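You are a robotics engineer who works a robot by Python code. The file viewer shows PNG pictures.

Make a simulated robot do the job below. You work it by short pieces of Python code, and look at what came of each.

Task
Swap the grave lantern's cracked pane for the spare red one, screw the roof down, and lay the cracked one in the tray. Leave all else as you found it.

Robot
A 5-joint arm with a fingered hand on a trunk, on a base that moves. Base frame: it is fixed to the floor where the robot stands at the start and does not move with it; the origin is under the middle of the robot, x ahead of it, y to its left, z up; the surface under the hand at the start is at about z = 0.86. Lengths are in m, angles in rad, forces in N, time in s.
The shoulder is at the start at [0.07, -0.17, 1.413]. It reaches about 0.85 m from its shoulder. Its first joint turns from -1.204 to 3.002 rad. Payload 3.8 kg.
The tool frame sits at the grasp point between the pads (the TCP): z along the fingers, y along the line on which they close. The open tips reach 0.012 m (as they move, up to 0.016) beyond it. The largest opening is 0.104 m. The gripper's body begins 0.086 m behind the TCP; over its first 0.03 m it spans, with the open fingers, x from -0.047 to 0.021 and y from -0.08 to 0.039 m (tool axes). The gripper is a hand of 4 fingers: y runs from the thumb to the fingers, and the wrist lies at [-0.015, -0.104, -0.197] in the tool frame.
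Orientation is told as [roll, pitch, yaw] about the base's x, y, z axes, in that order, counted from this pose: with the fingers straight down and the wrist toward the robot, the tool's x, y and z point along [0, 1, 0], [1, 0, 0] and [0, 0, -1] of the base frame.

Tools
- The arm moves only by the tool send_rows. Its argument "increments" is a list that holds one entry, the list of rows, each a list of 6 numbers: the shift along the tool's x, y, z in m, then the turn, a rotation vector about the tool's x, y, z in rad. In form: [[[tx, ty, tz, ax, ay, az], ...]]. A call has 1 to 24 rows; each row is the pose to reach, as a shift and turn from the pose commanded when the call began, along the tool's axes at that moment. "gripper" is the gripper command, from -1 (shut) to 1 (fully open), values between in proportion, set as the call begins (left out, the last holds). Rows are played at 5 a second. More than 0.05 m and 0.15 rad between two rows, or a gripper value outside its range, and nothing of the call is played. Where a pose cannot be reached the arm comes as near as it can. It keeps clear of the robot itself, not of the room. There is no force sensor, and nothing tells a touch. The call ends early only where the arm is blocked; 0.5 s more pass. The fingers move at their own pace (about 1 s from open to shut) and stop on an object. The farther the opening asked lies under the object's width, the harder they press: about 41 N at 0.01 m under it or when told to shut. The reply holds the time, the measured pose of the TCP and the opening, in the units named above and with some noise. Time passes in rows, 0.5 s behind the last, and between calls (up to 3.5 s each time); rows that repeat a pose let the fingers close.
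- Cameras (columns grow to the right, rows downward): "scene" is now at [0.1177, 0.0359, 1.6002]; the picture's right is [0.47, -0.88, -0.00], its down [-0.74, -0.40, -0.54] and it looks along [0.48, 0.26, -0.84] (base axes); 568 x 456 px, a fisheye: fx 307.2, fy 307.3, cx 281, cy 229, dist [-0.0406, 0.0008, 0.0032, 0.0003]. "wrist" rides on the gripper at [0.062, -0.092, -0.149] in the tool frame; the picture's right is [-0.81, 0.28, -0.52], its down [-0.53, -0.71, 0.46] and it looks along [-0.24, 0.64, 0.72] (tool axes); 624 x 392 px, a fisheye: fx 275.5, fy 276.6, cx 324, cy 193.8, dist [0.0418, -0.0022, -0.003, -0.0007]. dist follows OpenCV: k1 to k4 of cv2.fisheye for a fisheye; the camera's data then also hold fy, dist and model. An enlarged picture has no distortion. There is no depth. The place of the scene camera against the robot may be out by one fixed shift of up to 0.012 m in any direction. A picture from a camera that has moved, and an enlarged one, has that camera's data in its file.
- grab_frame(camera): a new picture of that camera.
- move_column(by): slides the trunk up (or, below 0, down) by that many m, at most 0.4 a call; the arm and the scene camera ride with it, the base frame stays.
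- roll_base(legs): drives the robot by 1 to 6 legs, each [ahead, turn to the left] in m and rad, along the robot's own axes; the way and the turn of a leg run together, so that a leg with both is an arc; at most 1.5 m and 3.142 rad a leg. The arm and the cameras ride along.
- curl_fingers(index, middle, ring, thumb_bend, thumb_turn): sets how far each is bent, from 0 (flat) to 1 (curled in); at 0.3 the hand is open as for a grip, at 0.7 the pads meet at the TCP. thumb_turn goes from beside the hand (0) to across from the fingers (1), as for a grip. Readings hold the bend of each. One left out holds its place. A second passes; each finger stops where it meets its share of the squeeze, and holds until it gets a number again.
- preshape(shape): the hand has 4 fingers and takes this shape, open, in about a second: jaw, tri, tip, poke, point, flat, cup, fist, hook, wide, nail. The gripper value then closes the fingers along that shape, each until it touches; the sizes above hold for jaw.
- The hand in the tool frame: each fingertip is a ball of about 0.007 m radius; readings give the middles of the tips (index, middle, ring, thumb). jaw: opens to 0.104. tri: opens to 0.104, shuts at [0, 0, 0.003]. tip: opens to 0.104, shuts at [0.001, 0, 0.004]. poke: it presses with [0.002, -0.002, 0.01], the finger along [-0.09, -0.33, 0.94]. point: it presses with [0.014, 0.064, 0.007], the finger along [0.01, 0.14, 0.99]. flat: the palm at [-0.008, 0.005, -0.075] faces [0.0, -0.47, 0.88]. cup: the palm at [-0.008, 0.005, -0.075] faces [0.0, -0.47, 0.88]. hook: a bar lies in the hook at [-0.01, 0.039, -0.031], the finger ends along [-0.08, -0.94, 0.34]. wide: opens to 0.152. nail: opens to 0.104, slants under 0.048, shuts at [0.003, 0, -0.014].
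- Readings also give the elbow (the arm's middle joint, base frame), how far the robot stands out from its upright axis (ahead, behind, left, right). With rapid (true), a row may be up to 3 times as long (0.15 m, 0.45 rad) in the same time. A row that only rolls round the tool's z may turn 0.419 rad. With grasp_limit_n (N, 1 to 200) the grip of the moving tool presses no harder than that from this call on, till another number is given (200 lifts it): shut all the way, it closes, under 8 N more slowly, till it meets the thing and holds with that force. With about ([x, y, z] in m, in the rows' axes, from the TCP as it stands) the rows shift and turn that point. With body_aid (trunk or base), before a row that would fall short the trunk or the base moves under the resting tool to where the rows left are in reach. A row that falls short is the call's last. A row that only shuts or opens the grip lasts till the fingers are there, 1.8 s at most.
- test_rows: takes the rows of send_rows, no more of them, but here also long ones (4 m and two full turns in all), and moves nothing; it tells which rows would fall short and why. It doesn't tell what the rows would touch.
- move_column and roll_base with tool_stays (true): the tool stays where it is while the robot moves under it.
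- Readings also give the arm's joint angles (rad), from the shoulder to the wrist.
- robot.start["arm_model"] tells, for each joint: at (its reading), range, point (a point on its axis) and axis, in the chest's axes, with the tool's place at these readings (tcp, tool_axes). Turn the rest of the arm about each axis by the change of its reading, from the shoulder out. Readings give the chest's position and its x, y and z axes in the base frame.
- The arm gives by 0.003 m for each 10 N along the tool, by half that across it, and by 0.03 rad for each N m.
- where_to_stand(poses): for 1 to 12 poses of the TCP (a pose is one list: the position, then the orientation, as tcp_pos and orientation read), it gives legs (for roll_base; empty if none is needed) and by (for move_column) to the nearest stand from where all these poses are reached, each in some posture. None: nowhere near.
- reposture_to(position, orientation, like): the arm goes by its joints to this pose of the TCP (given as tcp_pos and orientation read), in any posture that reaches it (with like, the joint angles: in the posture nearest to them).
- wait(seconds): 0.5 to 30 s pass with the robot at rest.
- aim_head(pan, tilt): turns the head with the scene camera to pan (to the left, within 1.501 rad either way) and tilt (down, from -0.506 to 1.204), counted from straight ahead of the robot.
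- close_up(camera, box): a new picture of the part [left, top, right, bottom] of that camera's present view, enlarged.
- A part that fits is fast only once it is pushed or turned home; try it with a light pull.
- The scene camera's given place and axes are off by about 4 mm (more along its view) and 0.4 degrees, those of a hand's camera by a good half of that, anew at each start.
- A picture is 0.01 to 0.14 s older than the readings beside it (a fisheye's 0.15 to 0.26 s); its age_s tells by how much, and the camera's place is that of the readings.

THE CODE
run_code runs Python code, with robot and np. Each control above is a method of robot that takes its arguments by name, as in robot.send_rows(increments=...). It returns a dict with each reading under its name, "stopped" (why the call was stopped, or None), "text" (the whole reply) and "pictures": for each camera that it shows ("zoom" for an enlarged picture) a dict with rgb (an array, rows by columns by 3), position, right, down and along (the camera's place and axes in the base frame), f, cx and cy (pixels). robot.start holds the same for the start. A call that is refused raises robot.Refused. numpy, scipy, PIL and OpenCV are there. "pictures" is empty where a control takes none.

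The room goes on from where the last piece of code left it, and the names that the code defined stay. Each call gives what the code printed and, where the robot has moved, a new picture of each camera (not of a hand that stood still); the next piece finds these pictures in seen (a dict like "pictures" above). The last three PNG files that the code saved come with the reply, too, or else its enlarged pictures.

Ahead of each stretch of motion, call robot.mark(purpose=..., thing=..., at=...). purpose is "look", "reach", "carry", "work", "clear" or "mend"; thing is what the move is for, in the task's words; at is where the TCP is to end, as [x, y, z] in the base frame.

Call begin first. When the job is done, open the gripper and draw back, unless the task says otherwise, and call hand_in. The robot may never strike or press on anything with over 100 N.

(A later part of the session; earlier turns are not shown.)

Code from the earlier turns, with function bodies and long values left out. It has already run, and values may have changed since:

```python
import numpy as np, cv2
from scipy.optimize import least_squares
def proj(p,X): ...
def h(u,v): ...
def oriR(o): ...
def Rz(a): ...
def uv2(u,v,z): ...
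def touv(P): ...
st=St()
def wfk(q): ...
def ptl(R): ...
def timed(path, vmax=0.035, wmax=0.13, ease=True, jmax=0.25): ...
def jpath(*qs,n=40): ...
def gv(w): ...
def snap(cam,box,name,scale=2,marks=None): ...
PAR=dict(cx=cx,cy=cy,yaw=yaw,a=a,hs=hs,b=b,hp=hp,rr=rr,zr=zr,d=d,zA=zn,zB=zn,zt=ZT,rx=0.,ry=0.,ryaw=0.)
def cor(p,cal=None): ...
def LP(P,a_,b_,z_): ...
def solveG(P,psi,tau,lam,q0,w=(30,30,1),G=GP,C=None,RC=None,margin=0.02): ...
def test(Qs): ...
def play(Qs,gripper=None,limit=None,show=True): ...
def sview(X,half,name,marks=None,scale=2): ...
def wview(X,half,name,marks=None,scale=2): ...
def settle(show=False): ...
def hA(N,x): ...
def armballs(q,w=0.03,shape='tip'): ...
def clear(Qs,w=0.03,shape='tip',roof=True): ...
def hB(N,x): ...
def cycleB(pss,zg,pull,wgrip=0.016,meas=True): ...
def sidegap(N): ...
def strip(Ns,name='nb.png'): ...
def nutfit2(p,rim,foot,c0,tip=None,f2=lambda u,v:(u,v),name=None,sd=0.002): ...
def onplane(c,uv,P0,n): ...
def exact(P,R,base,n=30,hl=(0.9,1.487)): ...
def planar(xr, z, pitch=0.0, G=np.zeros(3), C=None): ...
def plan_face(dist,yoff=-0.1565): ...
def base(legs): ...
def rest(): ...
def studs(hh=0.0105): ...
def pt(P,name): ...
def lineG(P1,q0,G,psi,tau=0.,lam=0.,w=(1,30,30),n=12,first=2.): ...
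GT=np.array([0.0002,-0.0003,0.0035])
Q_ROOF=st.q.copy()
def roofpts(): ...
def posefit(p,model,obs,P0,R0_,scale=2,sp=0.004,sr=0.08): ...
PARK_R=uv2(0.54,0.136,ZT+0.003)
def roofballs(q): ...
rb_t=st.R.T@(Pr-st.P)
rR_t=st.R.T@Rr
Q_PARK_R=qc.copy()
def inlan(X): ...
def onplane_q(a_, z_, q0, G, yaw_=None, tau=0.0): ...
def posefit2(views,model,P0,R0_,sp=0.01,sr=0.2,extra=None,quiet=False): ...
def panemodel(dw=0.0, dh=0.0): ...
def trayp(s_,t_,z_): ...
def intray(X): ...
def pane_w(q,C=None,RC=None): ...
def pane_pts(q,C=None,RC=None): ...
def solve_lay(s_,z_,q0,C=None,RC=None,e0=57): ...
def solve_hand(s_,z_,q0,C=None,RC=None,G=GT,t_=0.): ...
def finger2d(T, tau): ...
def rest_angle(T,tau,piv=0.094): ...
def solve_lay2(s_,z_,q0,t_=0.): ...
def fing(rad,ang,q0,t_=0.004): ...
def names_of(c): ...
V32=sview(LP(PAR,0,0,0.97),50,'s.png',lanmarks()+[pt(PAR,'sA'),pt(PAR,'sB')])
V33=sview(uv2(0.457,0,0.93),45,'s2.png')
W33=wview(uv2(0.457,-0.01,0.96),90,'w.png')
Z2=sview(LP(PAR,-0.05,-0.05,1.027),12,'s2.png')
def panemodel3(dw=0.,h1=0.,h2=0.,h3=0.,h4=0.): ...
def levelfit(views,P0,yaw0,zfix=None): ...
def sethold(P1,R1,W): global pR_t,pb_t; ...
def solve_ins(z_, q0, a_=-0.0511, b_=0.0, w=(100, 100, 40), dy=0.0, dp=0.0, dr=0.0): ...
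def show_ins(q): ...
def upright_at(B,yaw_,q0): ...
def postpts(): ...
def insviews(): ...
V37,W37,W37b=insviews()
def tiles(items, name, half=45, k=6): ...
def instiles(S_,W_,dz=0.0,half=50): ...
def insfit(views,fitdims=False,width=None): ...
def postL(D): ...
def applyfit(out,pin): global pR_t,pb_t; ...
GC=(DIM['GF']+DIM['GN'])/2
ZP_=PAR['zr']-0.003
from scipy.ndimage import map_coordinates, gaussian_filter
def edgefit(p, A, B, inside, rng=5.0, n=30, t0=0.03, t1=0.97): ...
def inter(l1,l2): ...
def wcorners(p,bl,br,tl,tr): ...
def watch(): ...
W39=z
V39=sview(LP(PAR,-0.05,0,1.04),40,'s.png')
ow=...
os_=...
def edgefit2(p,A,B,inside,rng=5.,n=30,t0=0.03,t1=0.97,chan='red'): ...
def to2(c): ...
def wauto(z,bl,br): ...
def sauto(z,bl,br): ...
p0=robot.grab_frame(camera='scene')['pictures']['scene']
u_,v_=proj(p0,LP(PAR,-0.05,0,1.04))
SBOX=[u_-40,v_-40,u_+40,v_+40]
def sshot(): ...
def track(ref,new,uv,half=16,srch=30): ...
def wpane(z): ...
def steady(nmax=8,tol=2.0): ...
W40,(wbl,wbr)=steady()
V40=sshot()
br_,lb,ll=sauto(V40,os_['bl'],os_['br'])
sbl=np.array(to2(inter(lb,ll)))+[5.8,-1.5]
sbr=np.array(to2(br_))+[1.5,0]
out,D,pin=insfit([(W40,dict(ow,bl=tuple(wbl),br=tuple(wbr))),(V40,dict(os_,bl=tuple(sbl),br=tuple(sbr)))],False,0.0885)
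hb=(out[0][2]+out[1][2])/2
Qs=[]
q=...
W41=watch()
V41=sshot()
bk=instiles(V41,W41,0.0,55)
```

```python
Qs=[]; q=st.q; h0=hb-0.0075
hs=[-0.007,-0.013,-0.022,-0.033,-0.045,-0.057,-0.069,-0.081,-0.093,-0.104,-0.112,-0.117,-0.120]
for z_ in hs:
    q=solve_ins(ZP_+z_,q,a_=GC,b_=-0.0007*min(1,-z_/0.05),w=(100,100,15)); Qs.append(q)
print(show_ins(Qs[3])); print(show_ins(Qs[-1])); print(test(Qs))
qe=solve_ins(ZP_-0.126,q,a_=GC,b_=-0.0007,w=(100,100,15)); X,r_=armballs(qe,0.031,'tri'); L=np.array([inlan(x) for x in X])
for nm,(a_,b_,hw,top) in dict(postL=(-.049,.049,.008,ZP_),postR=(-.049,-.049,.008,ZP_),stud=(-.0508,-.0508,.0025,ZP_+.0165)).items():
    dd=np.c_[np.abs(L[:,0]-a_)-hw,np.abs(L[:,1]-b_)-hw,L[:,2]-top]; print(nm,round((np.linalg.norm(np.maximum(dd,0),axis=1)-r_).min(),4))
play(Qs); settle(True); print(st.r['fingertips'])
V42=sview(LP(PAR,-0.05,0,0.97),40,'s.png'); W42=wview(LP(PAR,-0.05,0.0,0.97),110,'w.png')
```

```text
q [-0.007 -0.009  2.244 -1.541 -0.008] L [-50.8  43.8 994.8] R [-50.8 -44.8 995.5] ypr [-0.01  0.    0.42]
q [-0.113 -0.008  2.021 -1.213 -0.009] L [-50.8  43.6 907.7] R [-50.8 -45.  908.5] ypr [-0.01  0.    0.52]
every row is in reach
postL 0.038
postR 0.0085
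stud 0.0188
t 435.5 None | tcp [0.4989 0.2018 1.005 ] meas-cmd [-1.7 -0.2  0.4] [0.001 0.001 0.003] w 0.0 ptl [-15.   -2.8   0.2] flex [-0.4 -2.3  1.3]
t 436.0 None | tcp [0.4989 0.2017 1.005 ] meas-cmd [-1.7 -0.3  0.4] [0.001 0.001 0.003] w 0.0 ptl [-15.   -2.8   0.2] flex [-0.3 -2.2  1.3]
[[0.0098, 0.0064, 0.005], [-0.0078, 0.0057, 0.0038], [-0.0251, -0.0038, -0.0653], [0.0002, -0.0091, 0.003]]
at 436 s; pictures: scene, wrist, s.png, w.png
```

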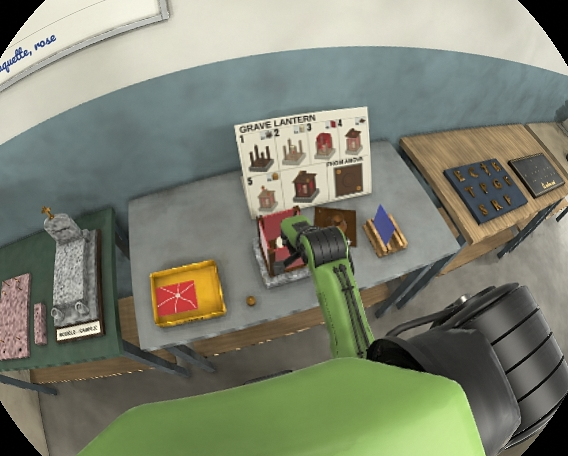

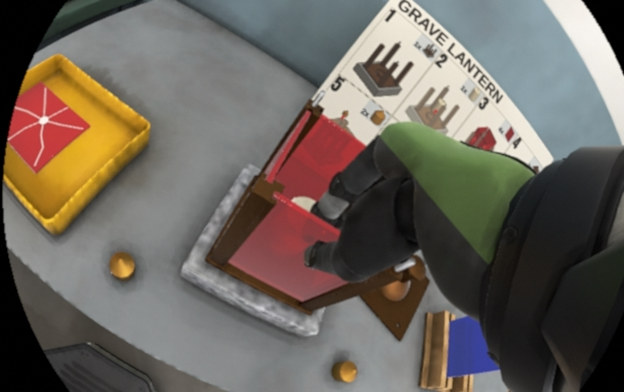

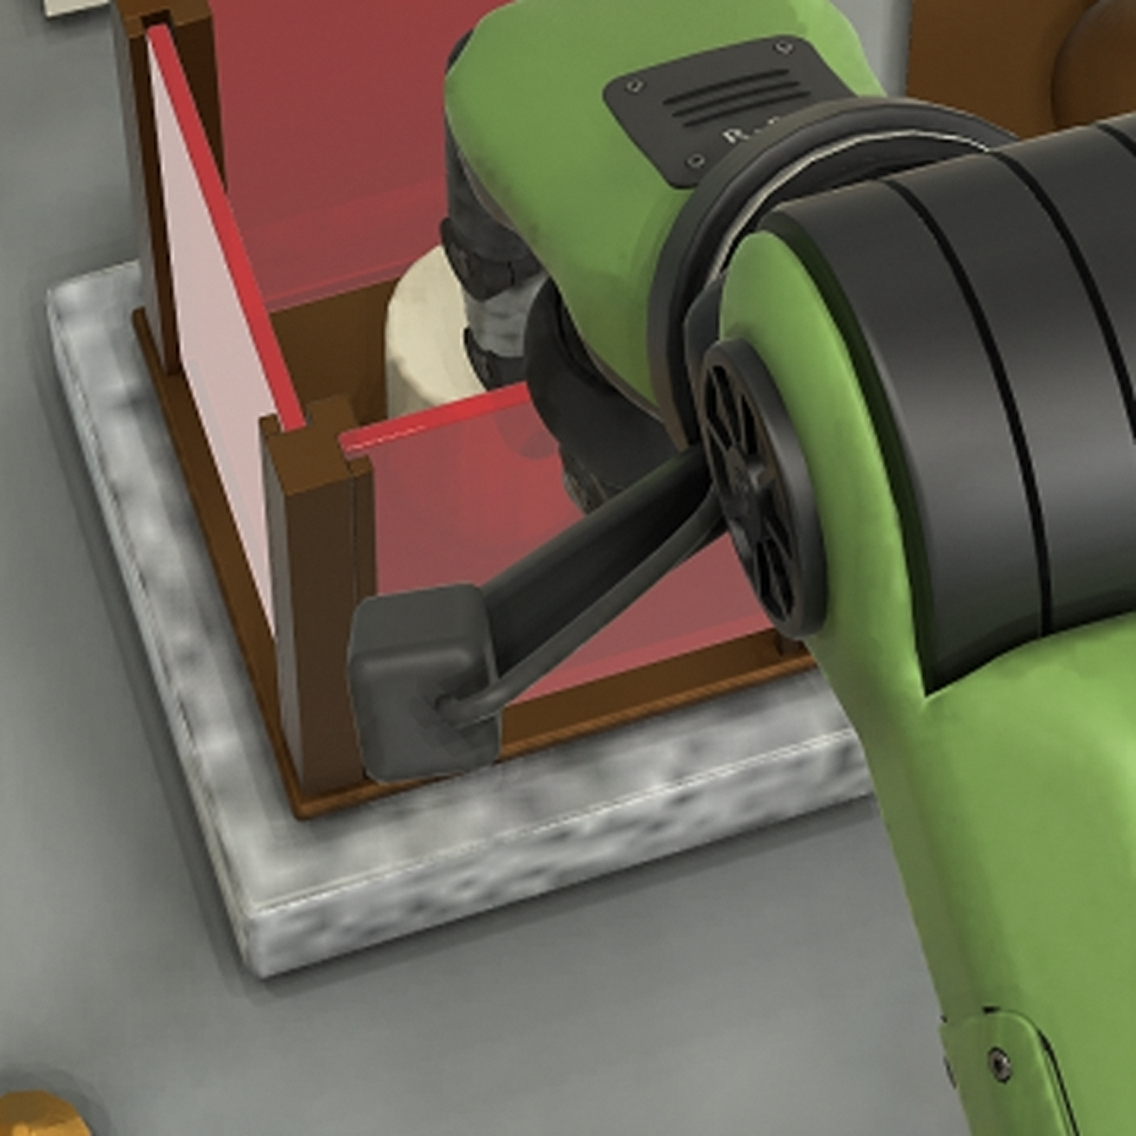

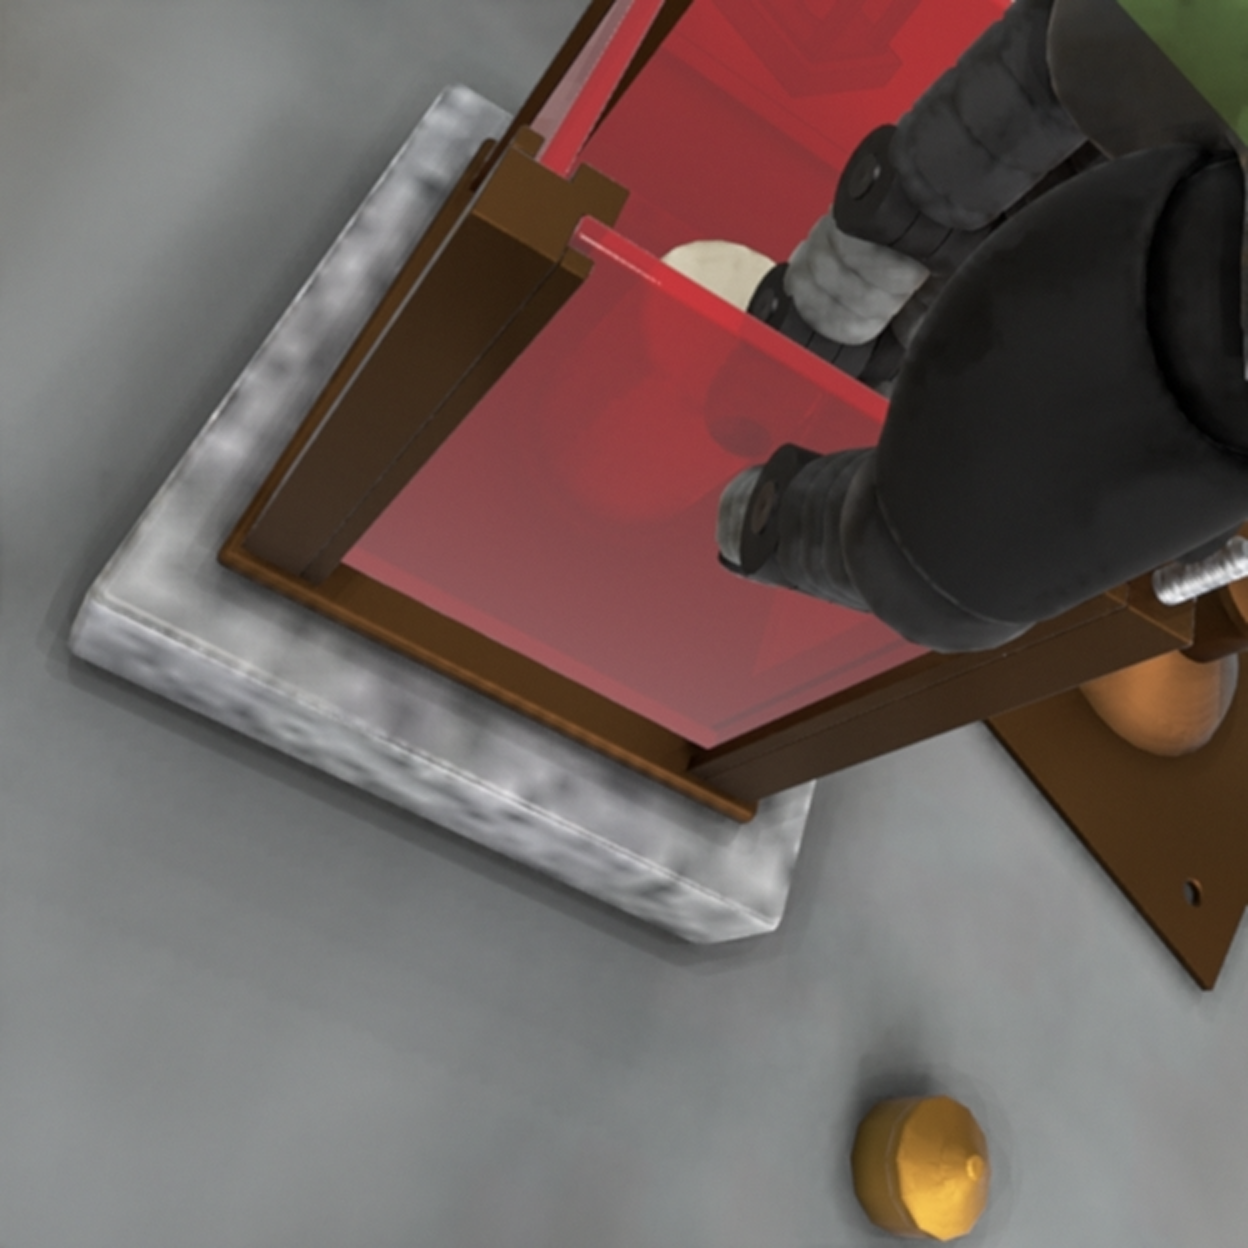

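```python
Qs=[]; q=st.q
for z_ in (-0.1225,-0.1245,-0.126):
    q=solve_ins(ZP_+z_,q,a_=GC,b_=-0.0007,w=(100,100,15)); Qs.append(q)
play(Qs)
robot.mark(purpose='clear',thing='spare red pane',at=[float(v) for v in LP(PAR,-0.0511,0,1.06)])
Qs=[q.copy(),q.copy()]
for z_ in (-0.122,-0.112,-0.098,-0.083,-0.072):
    q=solve_ins(ZP_+z_,q,a_=GC,b_=-0.0007,w=(100,100,15)); Qs.append(q)
play(Qs,gripper=gv(0.031)); settle(True)
V43=sview(LP(PAR,-0.03,0,0.97),45,'s.png'); W43=wview(LP(PAR,-0.05,0.0,0.98),100,'w.png'); W43b=wview(uv2(0.54,0.136,0.89),60,'w2.png')
```

```text
t 437.0 None | tcp [0.5011 0.201  1.0011] meas-cmd [ 0.5 -1.   2.5] [ 0.    -0.001  0.003] w 0.0 ptl [-15.   -2.9   0.2] flex [-0.7 -2.   1.4]
t 440.1 None | tcp [0.4995 0.2022 1.0527] meas-cmd [-1.1  0.3  0.1] [ 0.001 -0.001  0.002] w 0.0291 ptl [-15.   -2.9   0.3] flex [-1.6 -0.3  1.6]
t 440.6 None | tcp [0.4994 0.2022 1.0525] meas-cmd [-1.2  0.3 -0.1] [ 0.001 -0.001  0.002] w 0.0291 ptl [-15.   -2.9   0.3] flex [-1.6 -0.3  1.6]
at 441 s; pictures: scene, wrist, s.png, w.png, w2.png
```

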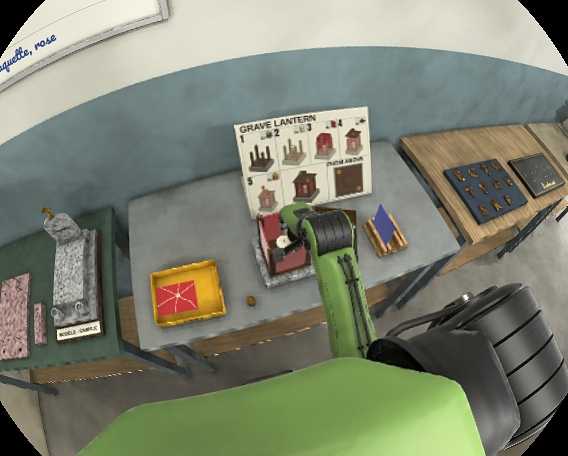

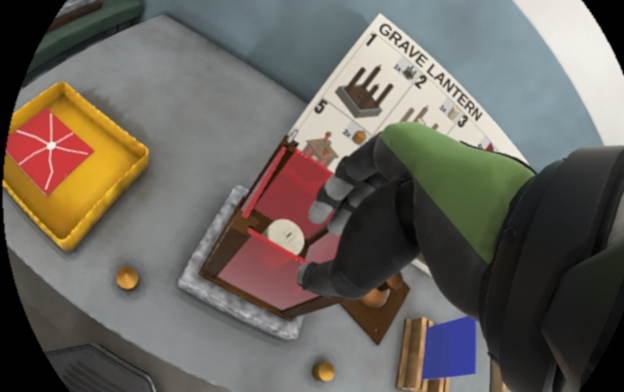

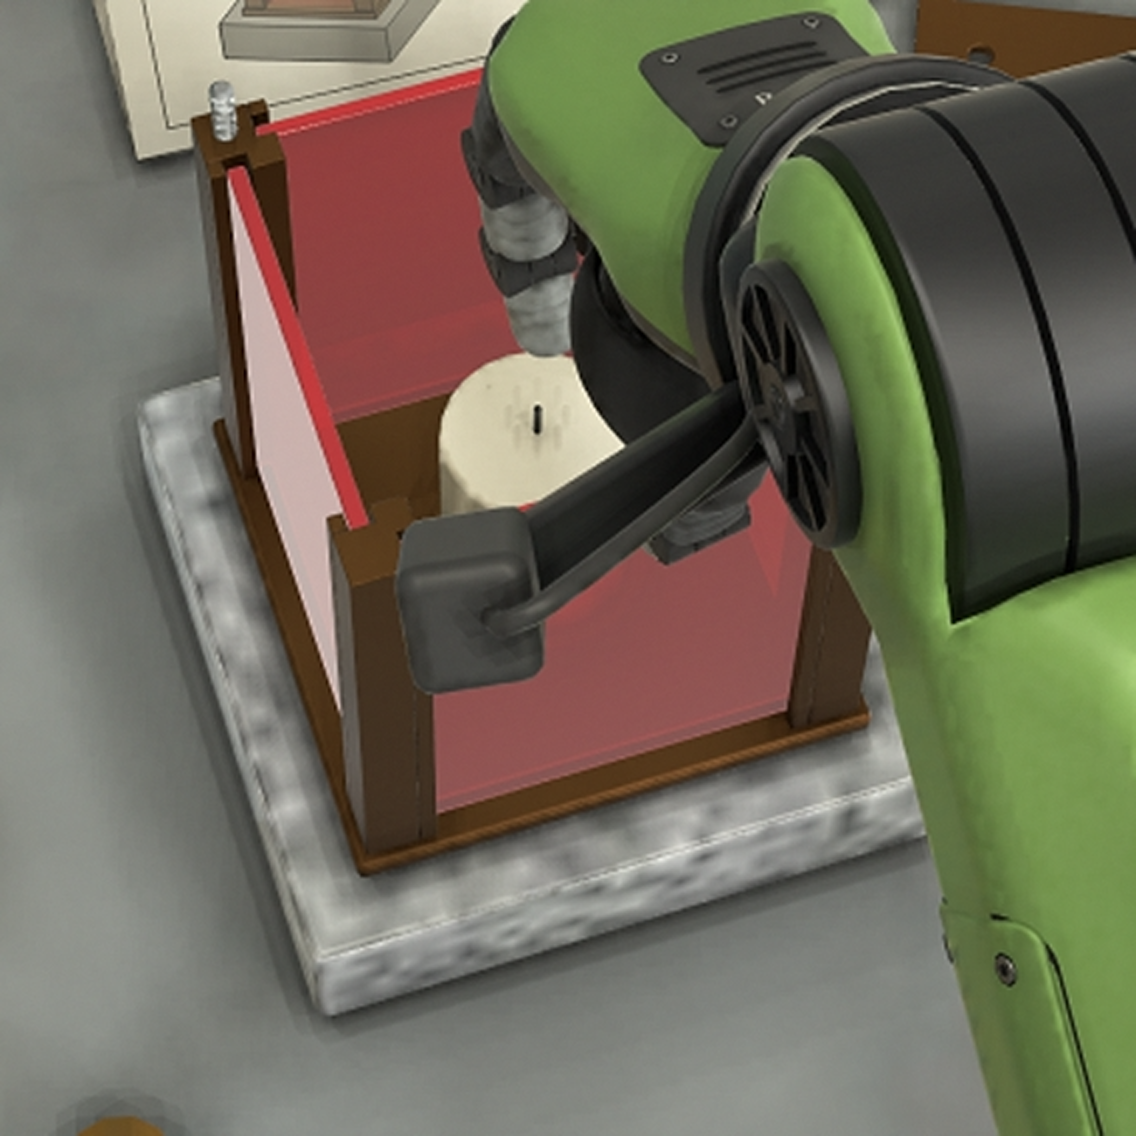

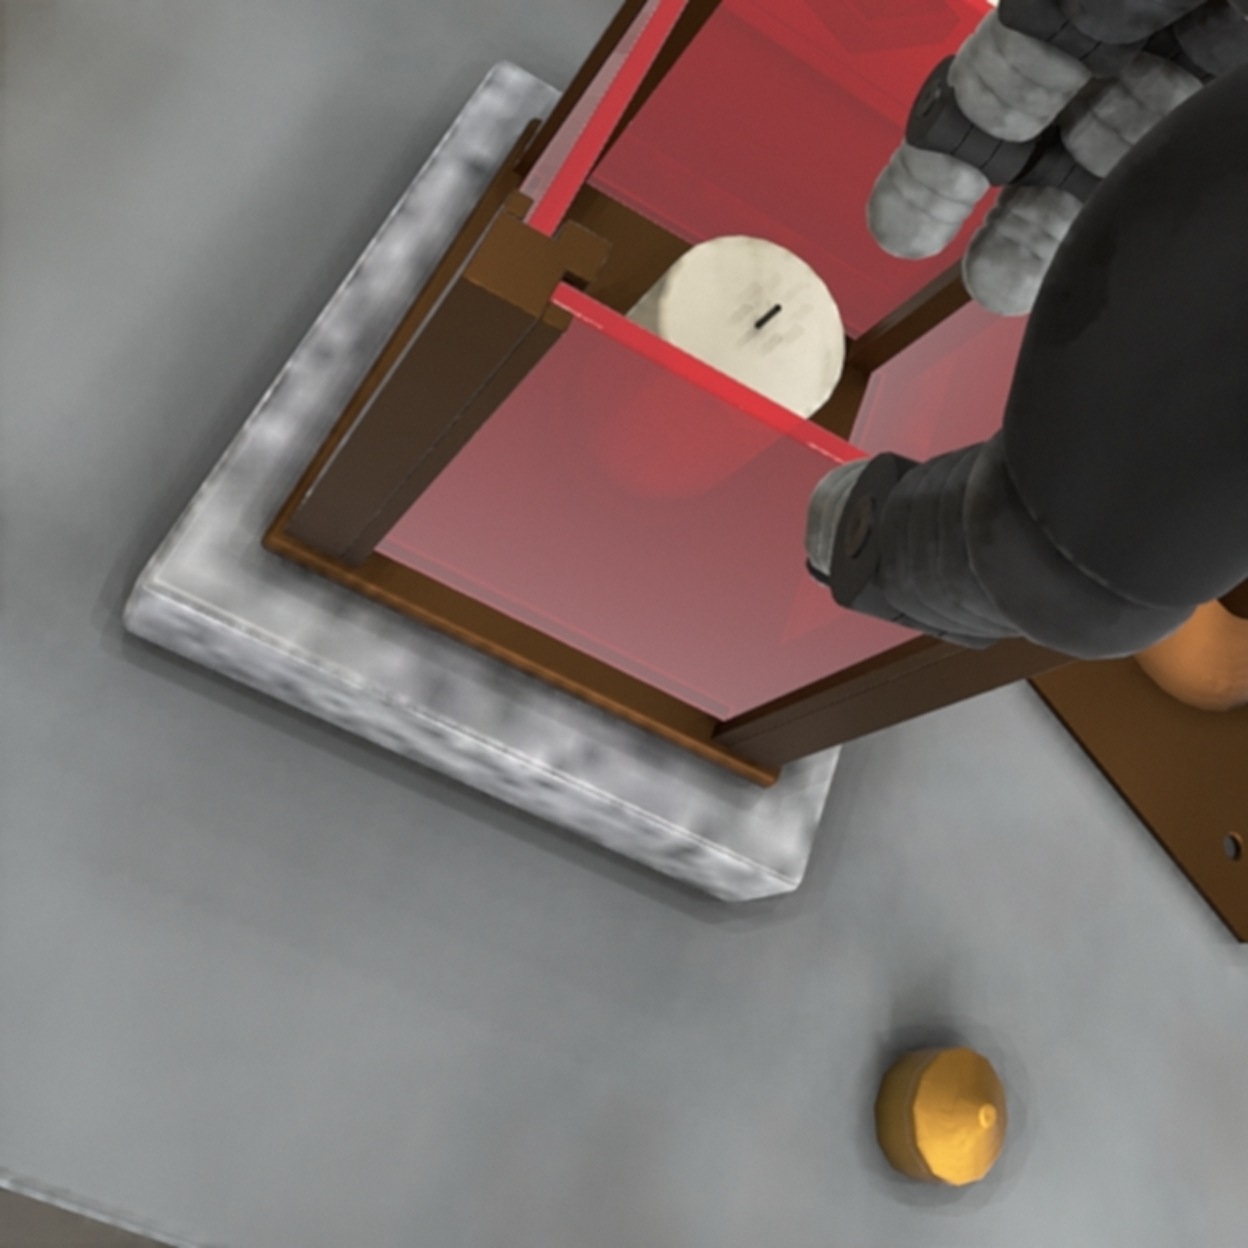

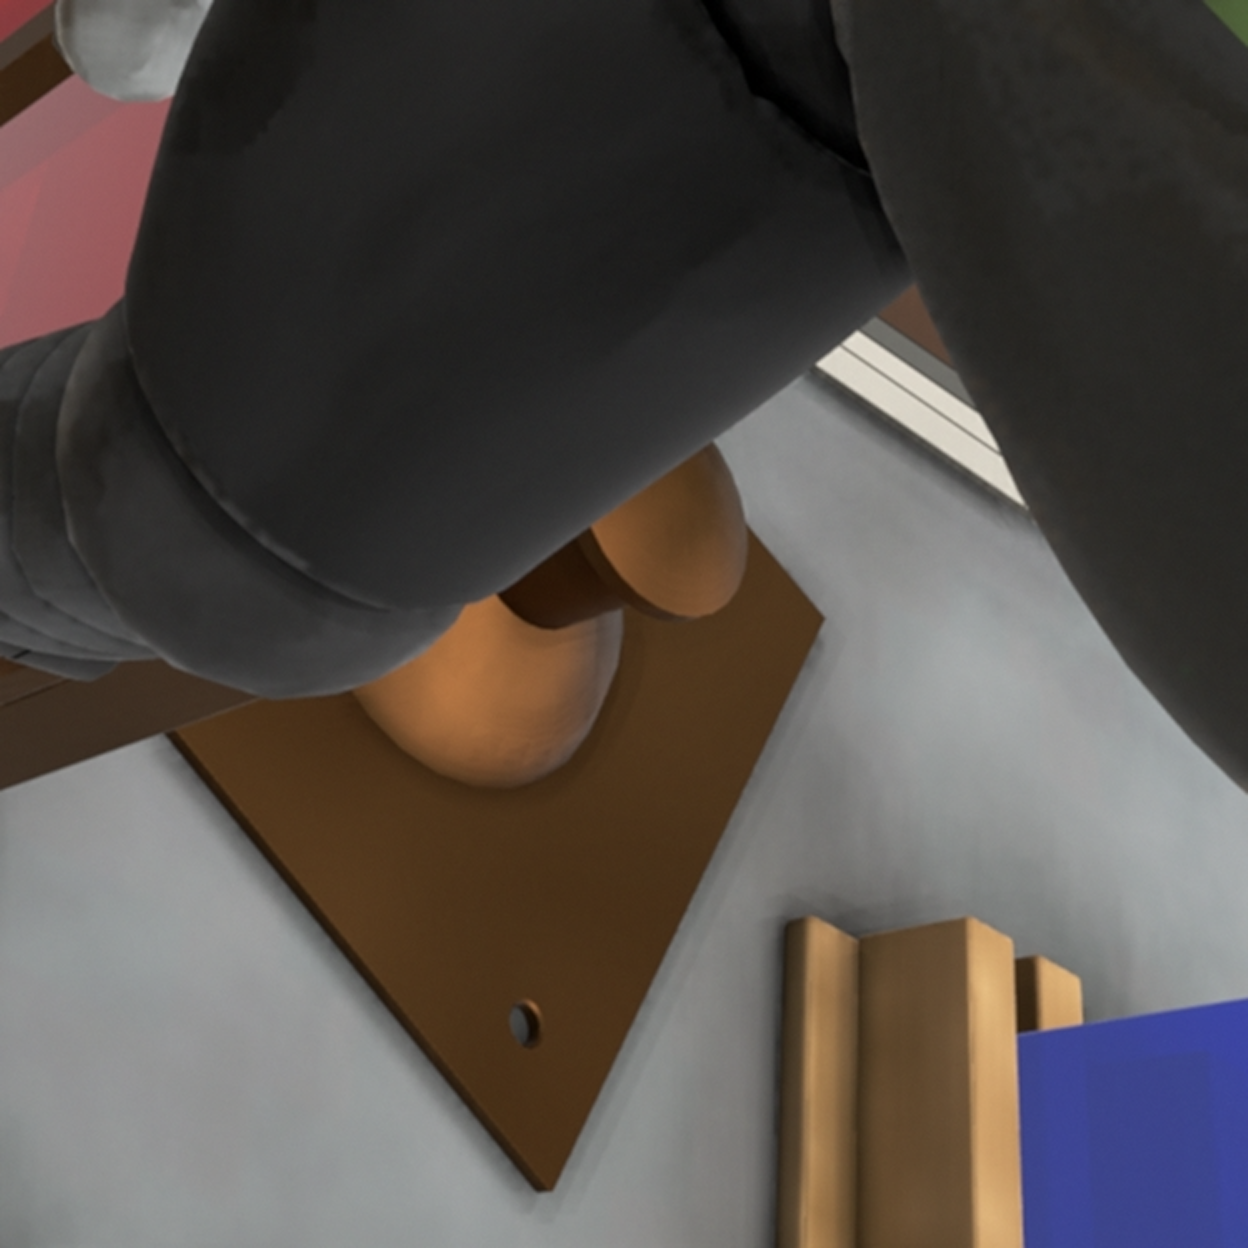

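```python
print('rb_t',rb_t,'rR_t',np.round(rR_t,3),'Q_PARK_R',Q_PARK_R,'Q_ROOF',Q_ROOF,PARK_R)
for q in (Q_PARK_R,Q_ROOF): print(np.round(touv(wfk(q)[0]),4),np.degrees(ptl(wfk(q)[1])).round(1))
PK0=uv2(0.54,0.136,0.863); RK0=Rz(PAR['yaw']-np.radians(25))
for n,v in roofpts().items(): print(n,np.round(np.array(proj(cor(W37b),PK0+RK0@np.array(v)))*2),np.round(np.array(proj(cor(Z2),PK0+RK0@np.array(v)))*2),np.round(np.array(proj(cor(V33),PK0+RK0@np.array(v)))*2),np.round(np.array(proj(cor(W33),PK0+RK0@np.array(v)))*2))
```

```text
rb_t [-0.0004 -0.0027  0.0398] rR_t [[-0.007  1.    -0.009]
 [ 0.998  0.007  0.062]
 [ 0.062 -0.008 -0.998]] Q_PARK_R [ 0.2373  0.3015  1.1431 -0.7373  0.4472] Q_ROOF [ 0.1138  0.0119  2.0028 -1.4709  0.0198] [ 0.5568 -0.0085  0.863 ]
[0.5352 0.1265 0.8961] [-39.7  -3.5  -0.5]
[0.4791 0.3166 1.0619] [-16.4   0.    0. ]
nl [684. 644.] [626. 576.] [-341.  742.] [-617. 2147.]
nr [885. 905.] [1253.  643.] [141. 793.] [ 381. 1097.]
fl [855. 467.] [663.  80.] [-313.  361.] [-1192.  1325.]
fr [1022.  678.] [1244.  137.] [134. 405.] [-18. 566.]
hA [880. 840.] [1174.  567.] [ 80. 736.] [ 244. 1117.]
hB [858. 512.] [731. 145.] [-261.  411.] [-920. 1285.]
at 441 s; pictures: none, as the robot has not moved
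```

```python
def flatfit(views,P0,yaw0,model,zfix=None):
    def f(x):
        R=Rz(yaw0+x[3]); o=[]
        for p,obs in views:
            c=cor(p); o+=[(proj(c,P0+x[:3]+R@np.array(model[n],float))-np.array(h(*uv[:2])))/.5 for n,uv in obs.items()]
        if zfix is not None: o.append([(P0[2]+x[2]-zfix)/1e-4])
        return np.concatenate(o)
    s=least_squares(f,np.zeros(4),x_scale=1e-3); print(np.round(touv(P0+s.x[:3]),4),'yaw',round(np.degrees(yaw0+s.x[3]),2),np.round(s.fun,1)); return P0+s.x[:3],yaw0+s.x[3]
y0=PAR['yaw']-np.radians(25); RM=roofpts()
flatfit([(W37b,dict(nr=(883,903),fr=(1021,677),hA=(880,839)))],PK0,y0,RM,0.864)
flatfit([(W43b,dict(nr=(551,1191),fr=(824,618),hA=(526,1023)))],PK0,y0,RM,0.864)
PK,yK=flatfit([(Z2,dict(fl=(644,77),hB=(712,141))),(V32,dict(fl=(912,156),hB=(966,208))),(V33,dict(nr=(129,790),fr=(121,399),hA=(68,732)))],PK0,y0,RM,0.864)
```

```text
[0.54   0.1376 0.864 ] yaw -39.47 [ 0.4  0.9  0.7 -0.4 -1.  -0.7 -0. ]
[0.5388 0.1374 0.864 ] yaw -39.31 [-0.1  0.1  0.4 -0.3 -0.1  0.1 -0.1]
[0.5418 0.1396 0.864 ] yaw -39.15 [ 0.8  0.2  1.   0.6 -1.1 -0.2 -0.5 -0.6 -0.1 -0.9 -0.8  1.3  0.1 -0.3  0.1]
at 441 s; pictures: none, as the robot has not moved
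```

```python
LW=np.array([PAR['cx']-0.0028,PAR['cy']-0.0016,PAR['zr']-0.002]); yL=PAR['yaw']-0.0035; yK=np.radians(-39.35); PKw=uv2(0.5394,0.1375,0.8625)
qpl=solveG(LW+[0,0,0.0315],yL,0.,0.,Q_ROOF,w=(0.01,30,30),G=GT); print('place level',np.round(qpl,3),np.degrees(ptl(wfk(qpl)[1])).round(2))
qpk=solveG(PKw+[0,0,0.0315],yK,0.,0.,Q_PARK_R,w=(0.01,30,30),G=GT); print('pick level',np.round(qpk,3),np.degrees(ptl(wfk(qpk)[1])).round(2))
for dpsi in (-6,-4,-2,0,2,4):
    a=solveG(LW+[0,0,0.0315],yL+np.radians(dpsi),0.,0.,Q_ROOF,w=(30,30,0.01),G=GT); b=solveG(PKw+[0,0,0.0315],yK+np.radians(dpsi),0.,0.,Q_PARK_R,w=(30,30,0.01),G=GT)
    print(dpsi,np.degrees(ptl(wfk(a)[1])).round(2),np.degrees(ptl(wfk(b)[1])).round(2))
```

```text
place level [ 0.121 -0.011  2.002 -1.477 -0.019] [-14.52  -0.     0.  ]
pick level [ 0.281  0.282  1.12  -0.818  0.459] [-41.59  -0.    -0.  ]
-6 [-20.67   0.     3.99] [-45.35   0.     2.64]
-4 [-18.67   0.     2.68] [-43.35   0.     1.22]
-2 [-16.67   0.     1.38] [-41.35  -0.    -0.17]
0 [-14.67  -0.     0.1 ] [-39.35  -0.    -1.52]
2 [-12.67   0.    -1.19] [-37.35  -0.    -2.86]
4 [-10.67   0.    -2.48] [-35.35  -0.    -4.17]
at 441 s; pictures: none, as the robot has not moved
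```

```python
psiK=yK+np.radians(-1.); tauK=np.radians(-3.)
qpk=solveG(PKw+[0,0,0.0315],psiK,tauK,0.,Q_PARK_R,w=(30,30,0.01),G=GT); qpu=solveG(PKw+[0,0,0.075],psiK,tauK,0.,qpk,w=(30,30,0.01),G=GT)
qp2=solveG(PKw+[-0.012,0.0,0.14],psiK+0.03,tauK,0.,qpu,w=(3,30,3),G=GT)
qp1=solveG(LP(PAR,-0.035,-0.075,1.072),np.radians(-24),tauK,0.,st.q,w=(1,30,10),G=GT)
for q in (qp1,qp2,qpu,qpk): print(np.round(q,3),np.round(touv(wfk(q)[0]),3),np.degrees(ptl(wfk(q)[1])).round(1))
qp0=solveG(LP(PAR,-0.047,-0.015,1.066),np.radians(-17),tauK,0.,st.q,w=(1,30,10),G=GT)
path=jpath(st.q,qp0,qp1,qp2,qpu,qpk); Qs=timed(path,0.028,0.12); print(len(Qs),test(Qs))
def studclear(q,w,shape='tri'):
    X,r_=armballs(q,w,shape); L=np.array([inlan(x) for x in X]); o=[]
    for s_ in (1,-1):
        dd=np.c_[np.abs(L[:,0]-s_*.0508)-.0025,np.abs(L[:,1]-s_*.0508)-.0025,L[:,2]-ZP_-.0165]; o.append((np.linalg.norm(np.maximum(dd,0),axis=1)-r_).min())
    return round(min(o),3)
for q in Qs: print(np.round(touv(wfk(q)[0]),3),clear([q],0.066,'tri',False),studclear(q,0.066))
```

```text
[ 0.007  0.197  2.146 -1.478  0.306] [0.448 0.253 1.076] [-29.1  -3.   -0.1]
[ 0.2    0.352  1.587 -1.176  0.465] [0.528 0.134 1.006] [-40.9  -3.   -3.2]
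[ 0.223  0.308  1.332 -0.925  0.461] [0.539 0.137 0.941] [-40.4  -3.   -0.6]
[ 0.247  0.286  1.146 -0.752  0.461] [0.539 0.137 0.898] [-40.3  -3.    0.8]
14 every row is in reach
[0.434 0.318 1.064] {'lantern': 0.021, 'rack': 0.258, 'card': 0.263, 'table': 0.191} 0.038
[0.44  0.294 1.073] {'lantern': 0.03, 'rack': 0.234, 'card': 0.26, 'table': 0.2} 0.034
[0.444 0.266 1.074] {'lantern': 0.031, 'rack': 0.206, 'card': 0.253, 'table': 0.201} 0.027
[0.455 0.241 1.076] {'lantern': 0.032, 'rack': 0.182, 'card': 0.242, 'table': 0.202} 0.029
[0.471 0.219 1.071] {'lantern': 0.04, 'rack': 0.159, 'card': 0.223, 'table': 0.197} 0.039
[0.487 0.199 1.062] {'lantern': 0.052, 'rack': 0.137, 'card': 0.203, 'table': 0.188} 0.057
[0.502 0.178 1.051] {'lantern': 0.068, 'rack': 0.116, 'card': 0.182, 'table': 0.177} 0.076
[0.515 0.159 1.036] {'lantern': 0.083, 'rack': 0.096, 'card': 0.162, 'table': 0.163} 0.093
[0.525 0.141 1.018] {'lantern': 0.095, 'rack': 0.079, 'card': 0.142, 'table': 0.144} 0.098
[0.53  0.131 0.993] {'lantern': 0.083, 'rack': 0.069, 'card': 0.124, 'table': 0.12} 0.084
[0.536 0.134 0.966] {'lantern': 0.06, 'rack': 0.075, 'card': 0.106, 'table': 0.093} 0.064
[0.54  0.137 0.939] {'lantern': 0.037, 'rack': 0.068, 'card': 0.091, 'table': 0.066} 0.048
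[0.54  0.137 0.911] {'lantern': 0.02, 'rack': 0.056, 'card': 0.077, 'table': 0.038} 0.038
[0.539 0.137 0.898] {'lantern': 0.016, 'rack': 0.053, 'card': 0.071, 'table': 0.024} 0.037
at 441 s; pictures: scene, wrist
```

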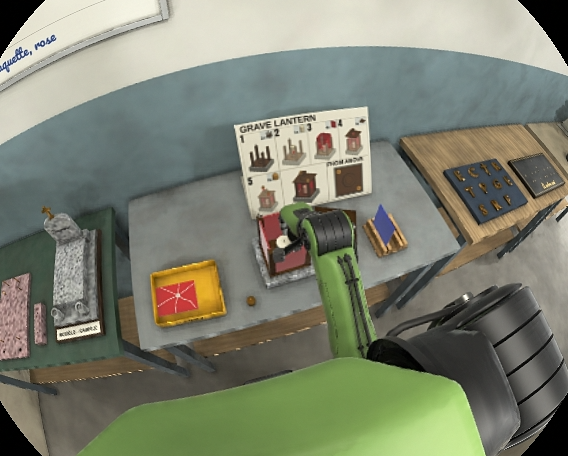

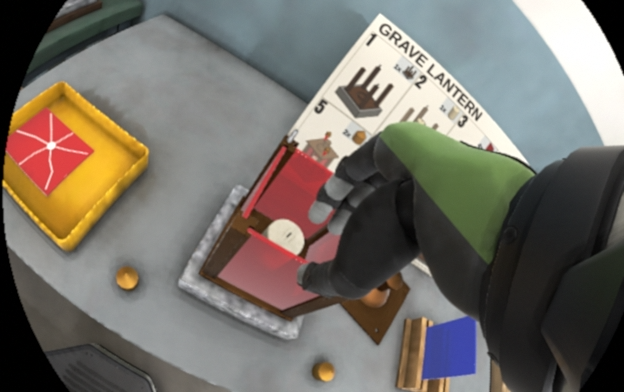

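```python
for dpsi in (-2,-1,0,1,2):
    a=solveG(LW+[0,0,0.0315],yL+np.radians(dpsi),tauK,0.,Q_ROOF,w=(30,30,0.01),G=GT); b=solveG(PKw+[0,0,0.0315],yK+np.radians(dpsi),tauK,0.,Q_PARK_R,w=(30,30,0.01),G=GT)
    print(dpsi,np.degrees(ptl(wfk(a)[1])).round(2),np.degrees(ptl(wfk(b)[1])).round(2))
psiK=yK; qpk=solveG(PKw+[0,0,0.0315],psiK,tauK,0.,Q_PARK_R,w=(30,30,0.01),G=GT); qpu=solveG(PKw+[0,0,0.075],psiK,tauK,0.,qpk,w=(10,30,3),G=GT)
path=jpath(st.q,qp0,qp1,qp2,qpu,qpk); Qs=timed(path,0.028,0.12); print(len(Qs),test(Qs),clear(Qs,0.066,'tri',False))
robot.mark(purpose='reach',thing='roof',at=[float(v) for v in wfk(qpk)[0]])
play(Qs,gripper=gv(0.066),limit=45); settle(True); print(st.r['fingertips'])
mk=[PKw+Rz(yK)@np.array(v) for v in RM.values()]
W44=wview(PKw,110,'w.png',mk); V44=sview(LP(PAR,-0.0,-0.03,0.97),50,'s.png')
```

```text
-2 [-16.67  -3.     1.44] [-41.35  -3.     1.55]
-1 [-15.67  -3.     0.74] [-40.35  -3.     0.8 ]
0 [-14.67  -3.     0.04] [-39.35  -3.     0.05]
1 [-13.67  -3.    -0.65] [-38.35  -3.    -0.69]
2 [-12.67  -3.    -1.35] [-37.35  -3.    -1.42]
14 every row is in reach {'lantern': 0.015, 'rack': 0.054, 'card': 0.071, 'table': 0.024}
t 443.8 None | tcp [ 0.5577 -0.0059  0.8986] meas-cmd [1.1 1.2 1.1] [0.003 0.003 0.002] w 0.0667 ptl [-39.2  -2.8   0.1] flex [-1.6 -0.4  1.6]
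t 444.3 None | tcp [ 0.5578 -0.0062  0.8982] meas-cmd [1.2 0.9 0.7] [0.003 0.003 0.001] w 0.0667 ptl [-39.3  -2.8   0.1] flex [-1.6 -0.5  1.6]
[[0.0082, 0.0402, 0.0043], [-0.0097, 0.0408, 0.0037], [-0.0255, -0.0071, -0.0558], [-0.0007, -0.0407, 0.0027]]
at 444 s; pictures: scene, wrist, w.png, s.png
```

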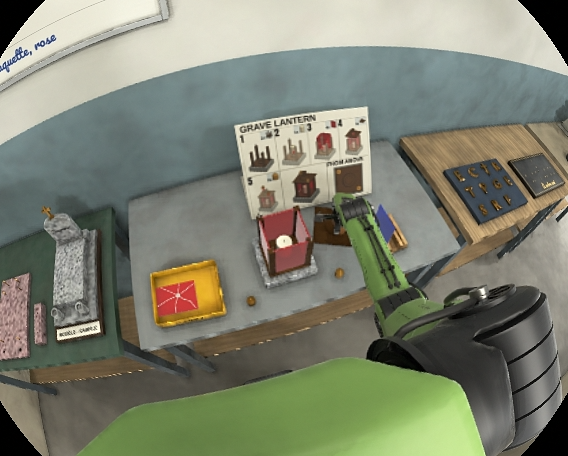

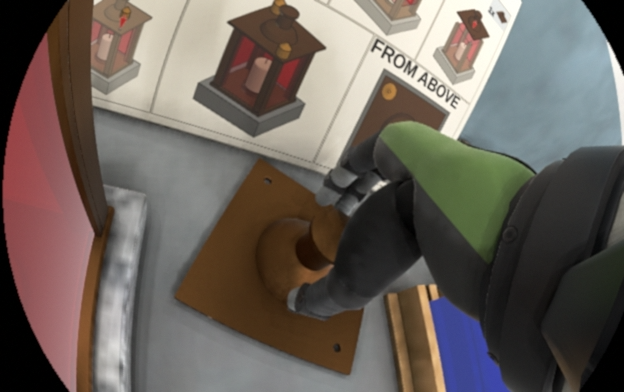

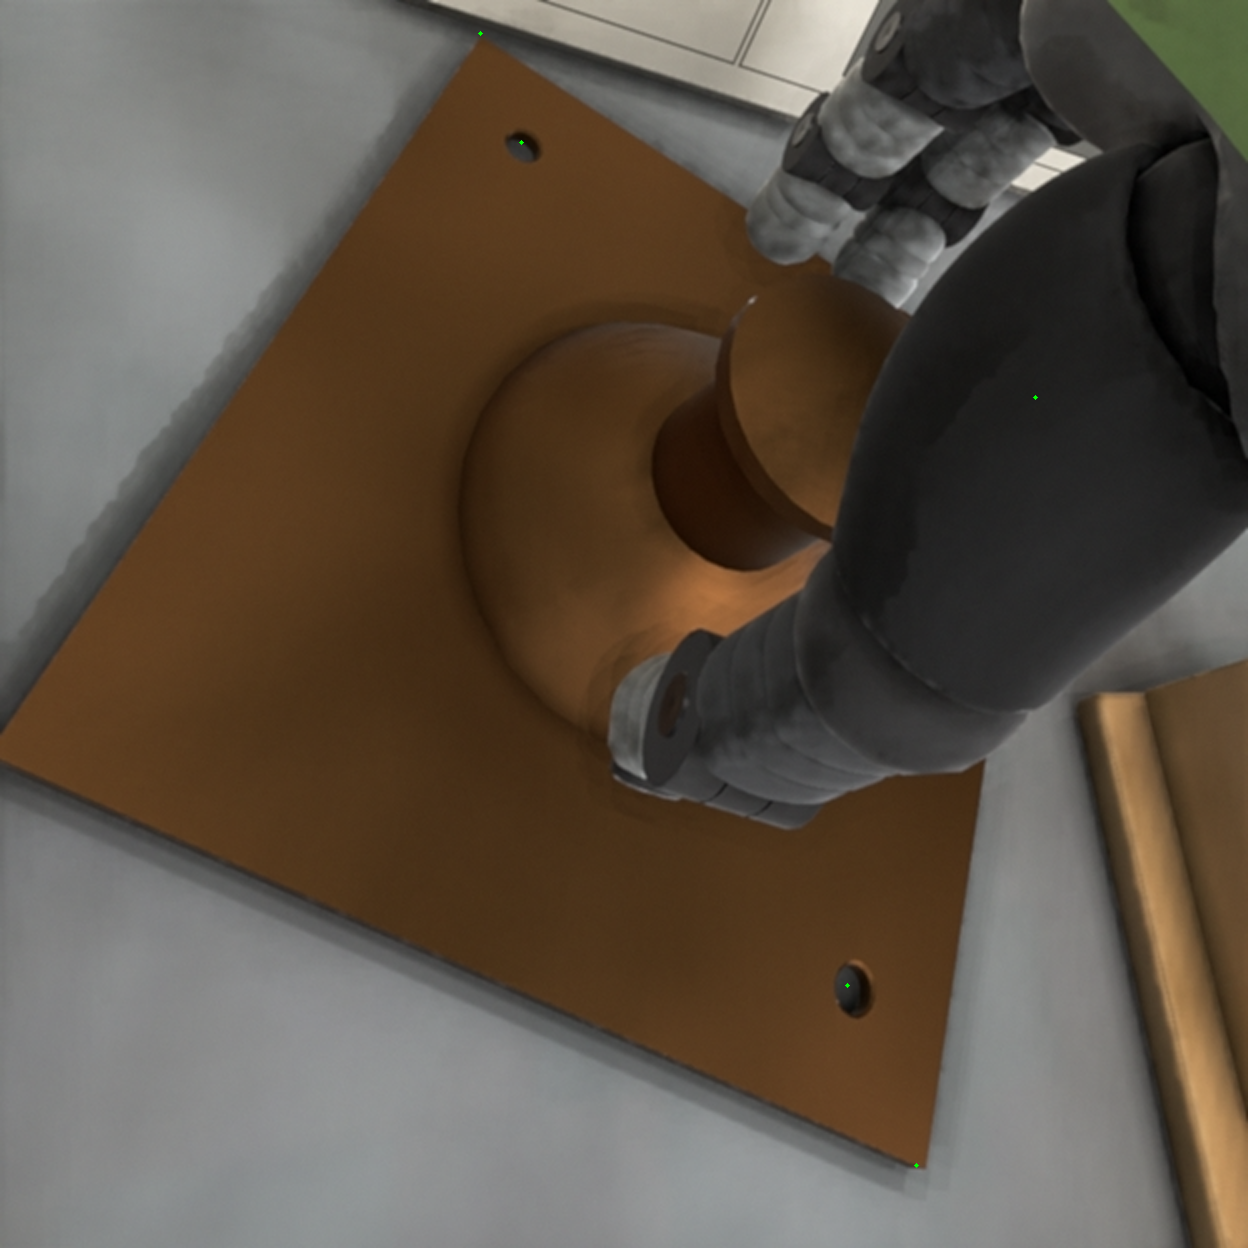

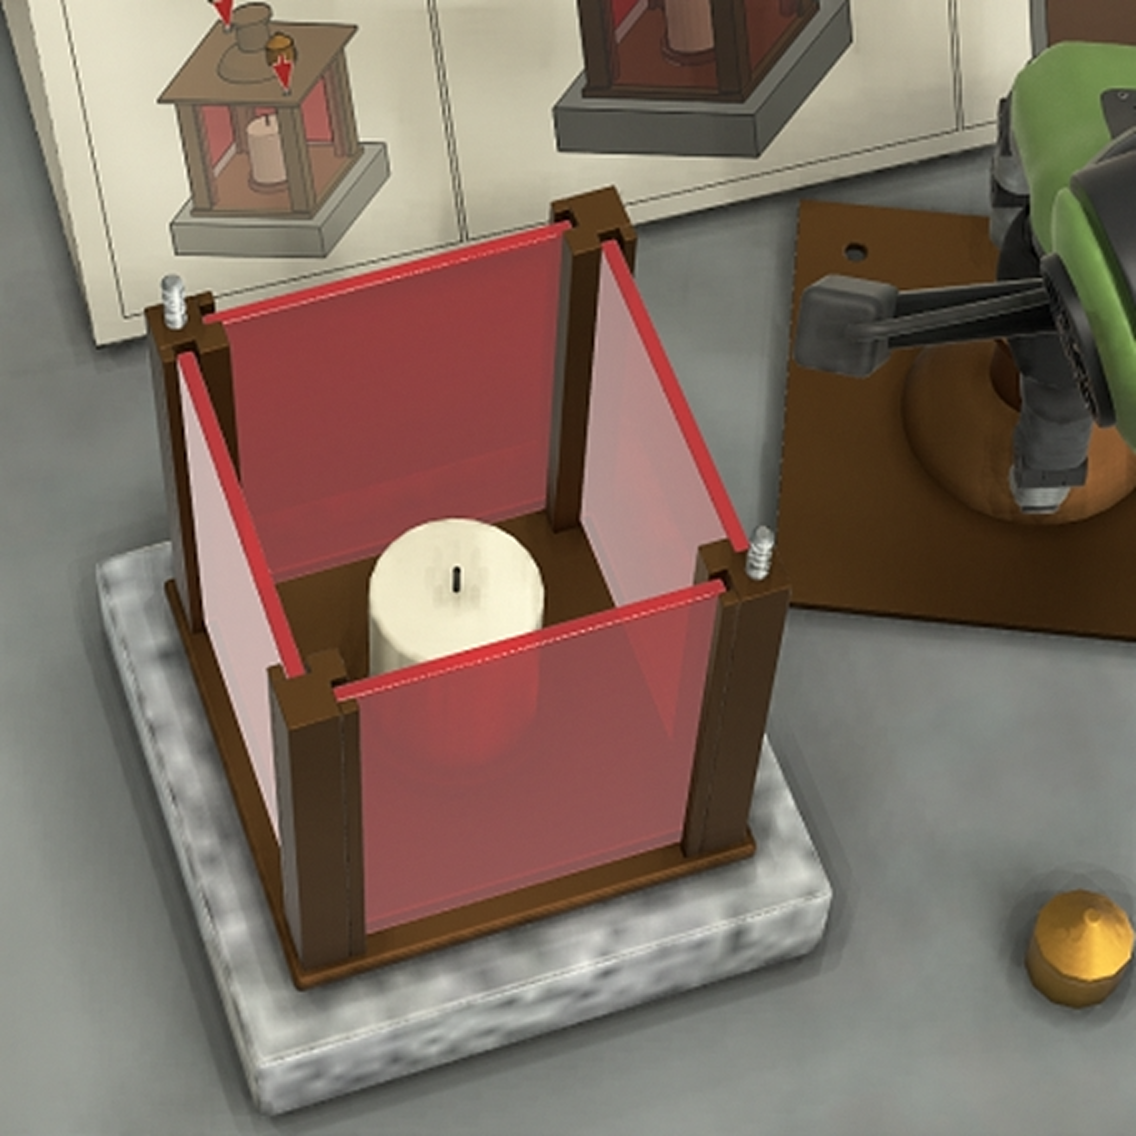

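```python
P1,y1=flatfit([(W44,dict(fl=(481,37),hB=(523,146),hA=(854,988),nr=(926,1169)))],PKw,yK,RM)
Pt=np.array(W44['rd']['tcp_pos']); Rt=oriR(W44['rd']['orientation'])
print('neck point in tool',np.round(Rt.T@(P1+[0,0,0.0315]-Pt)*1000,1),'GT',GT*1000,'yaw diff',np.degrees(y1-ptl(Rt)[0]))
rb_t=Rt.T@(P1-Pt); rR_t=Rt.T@Rz(y1)
```

```text
[0.5387 0.1368 0.8627] yaw -39.0 [-0.4 -0.2  0.4 -0.1  0.9  1.3 -0.9 -1. ]
neck point in tool [-2.3 -1.1  3.9] GT [ 0.2 -0.3  3.5] yaw diff 0.3087707328727123
at 444 s; pictures: none, as the robot has not moved
```

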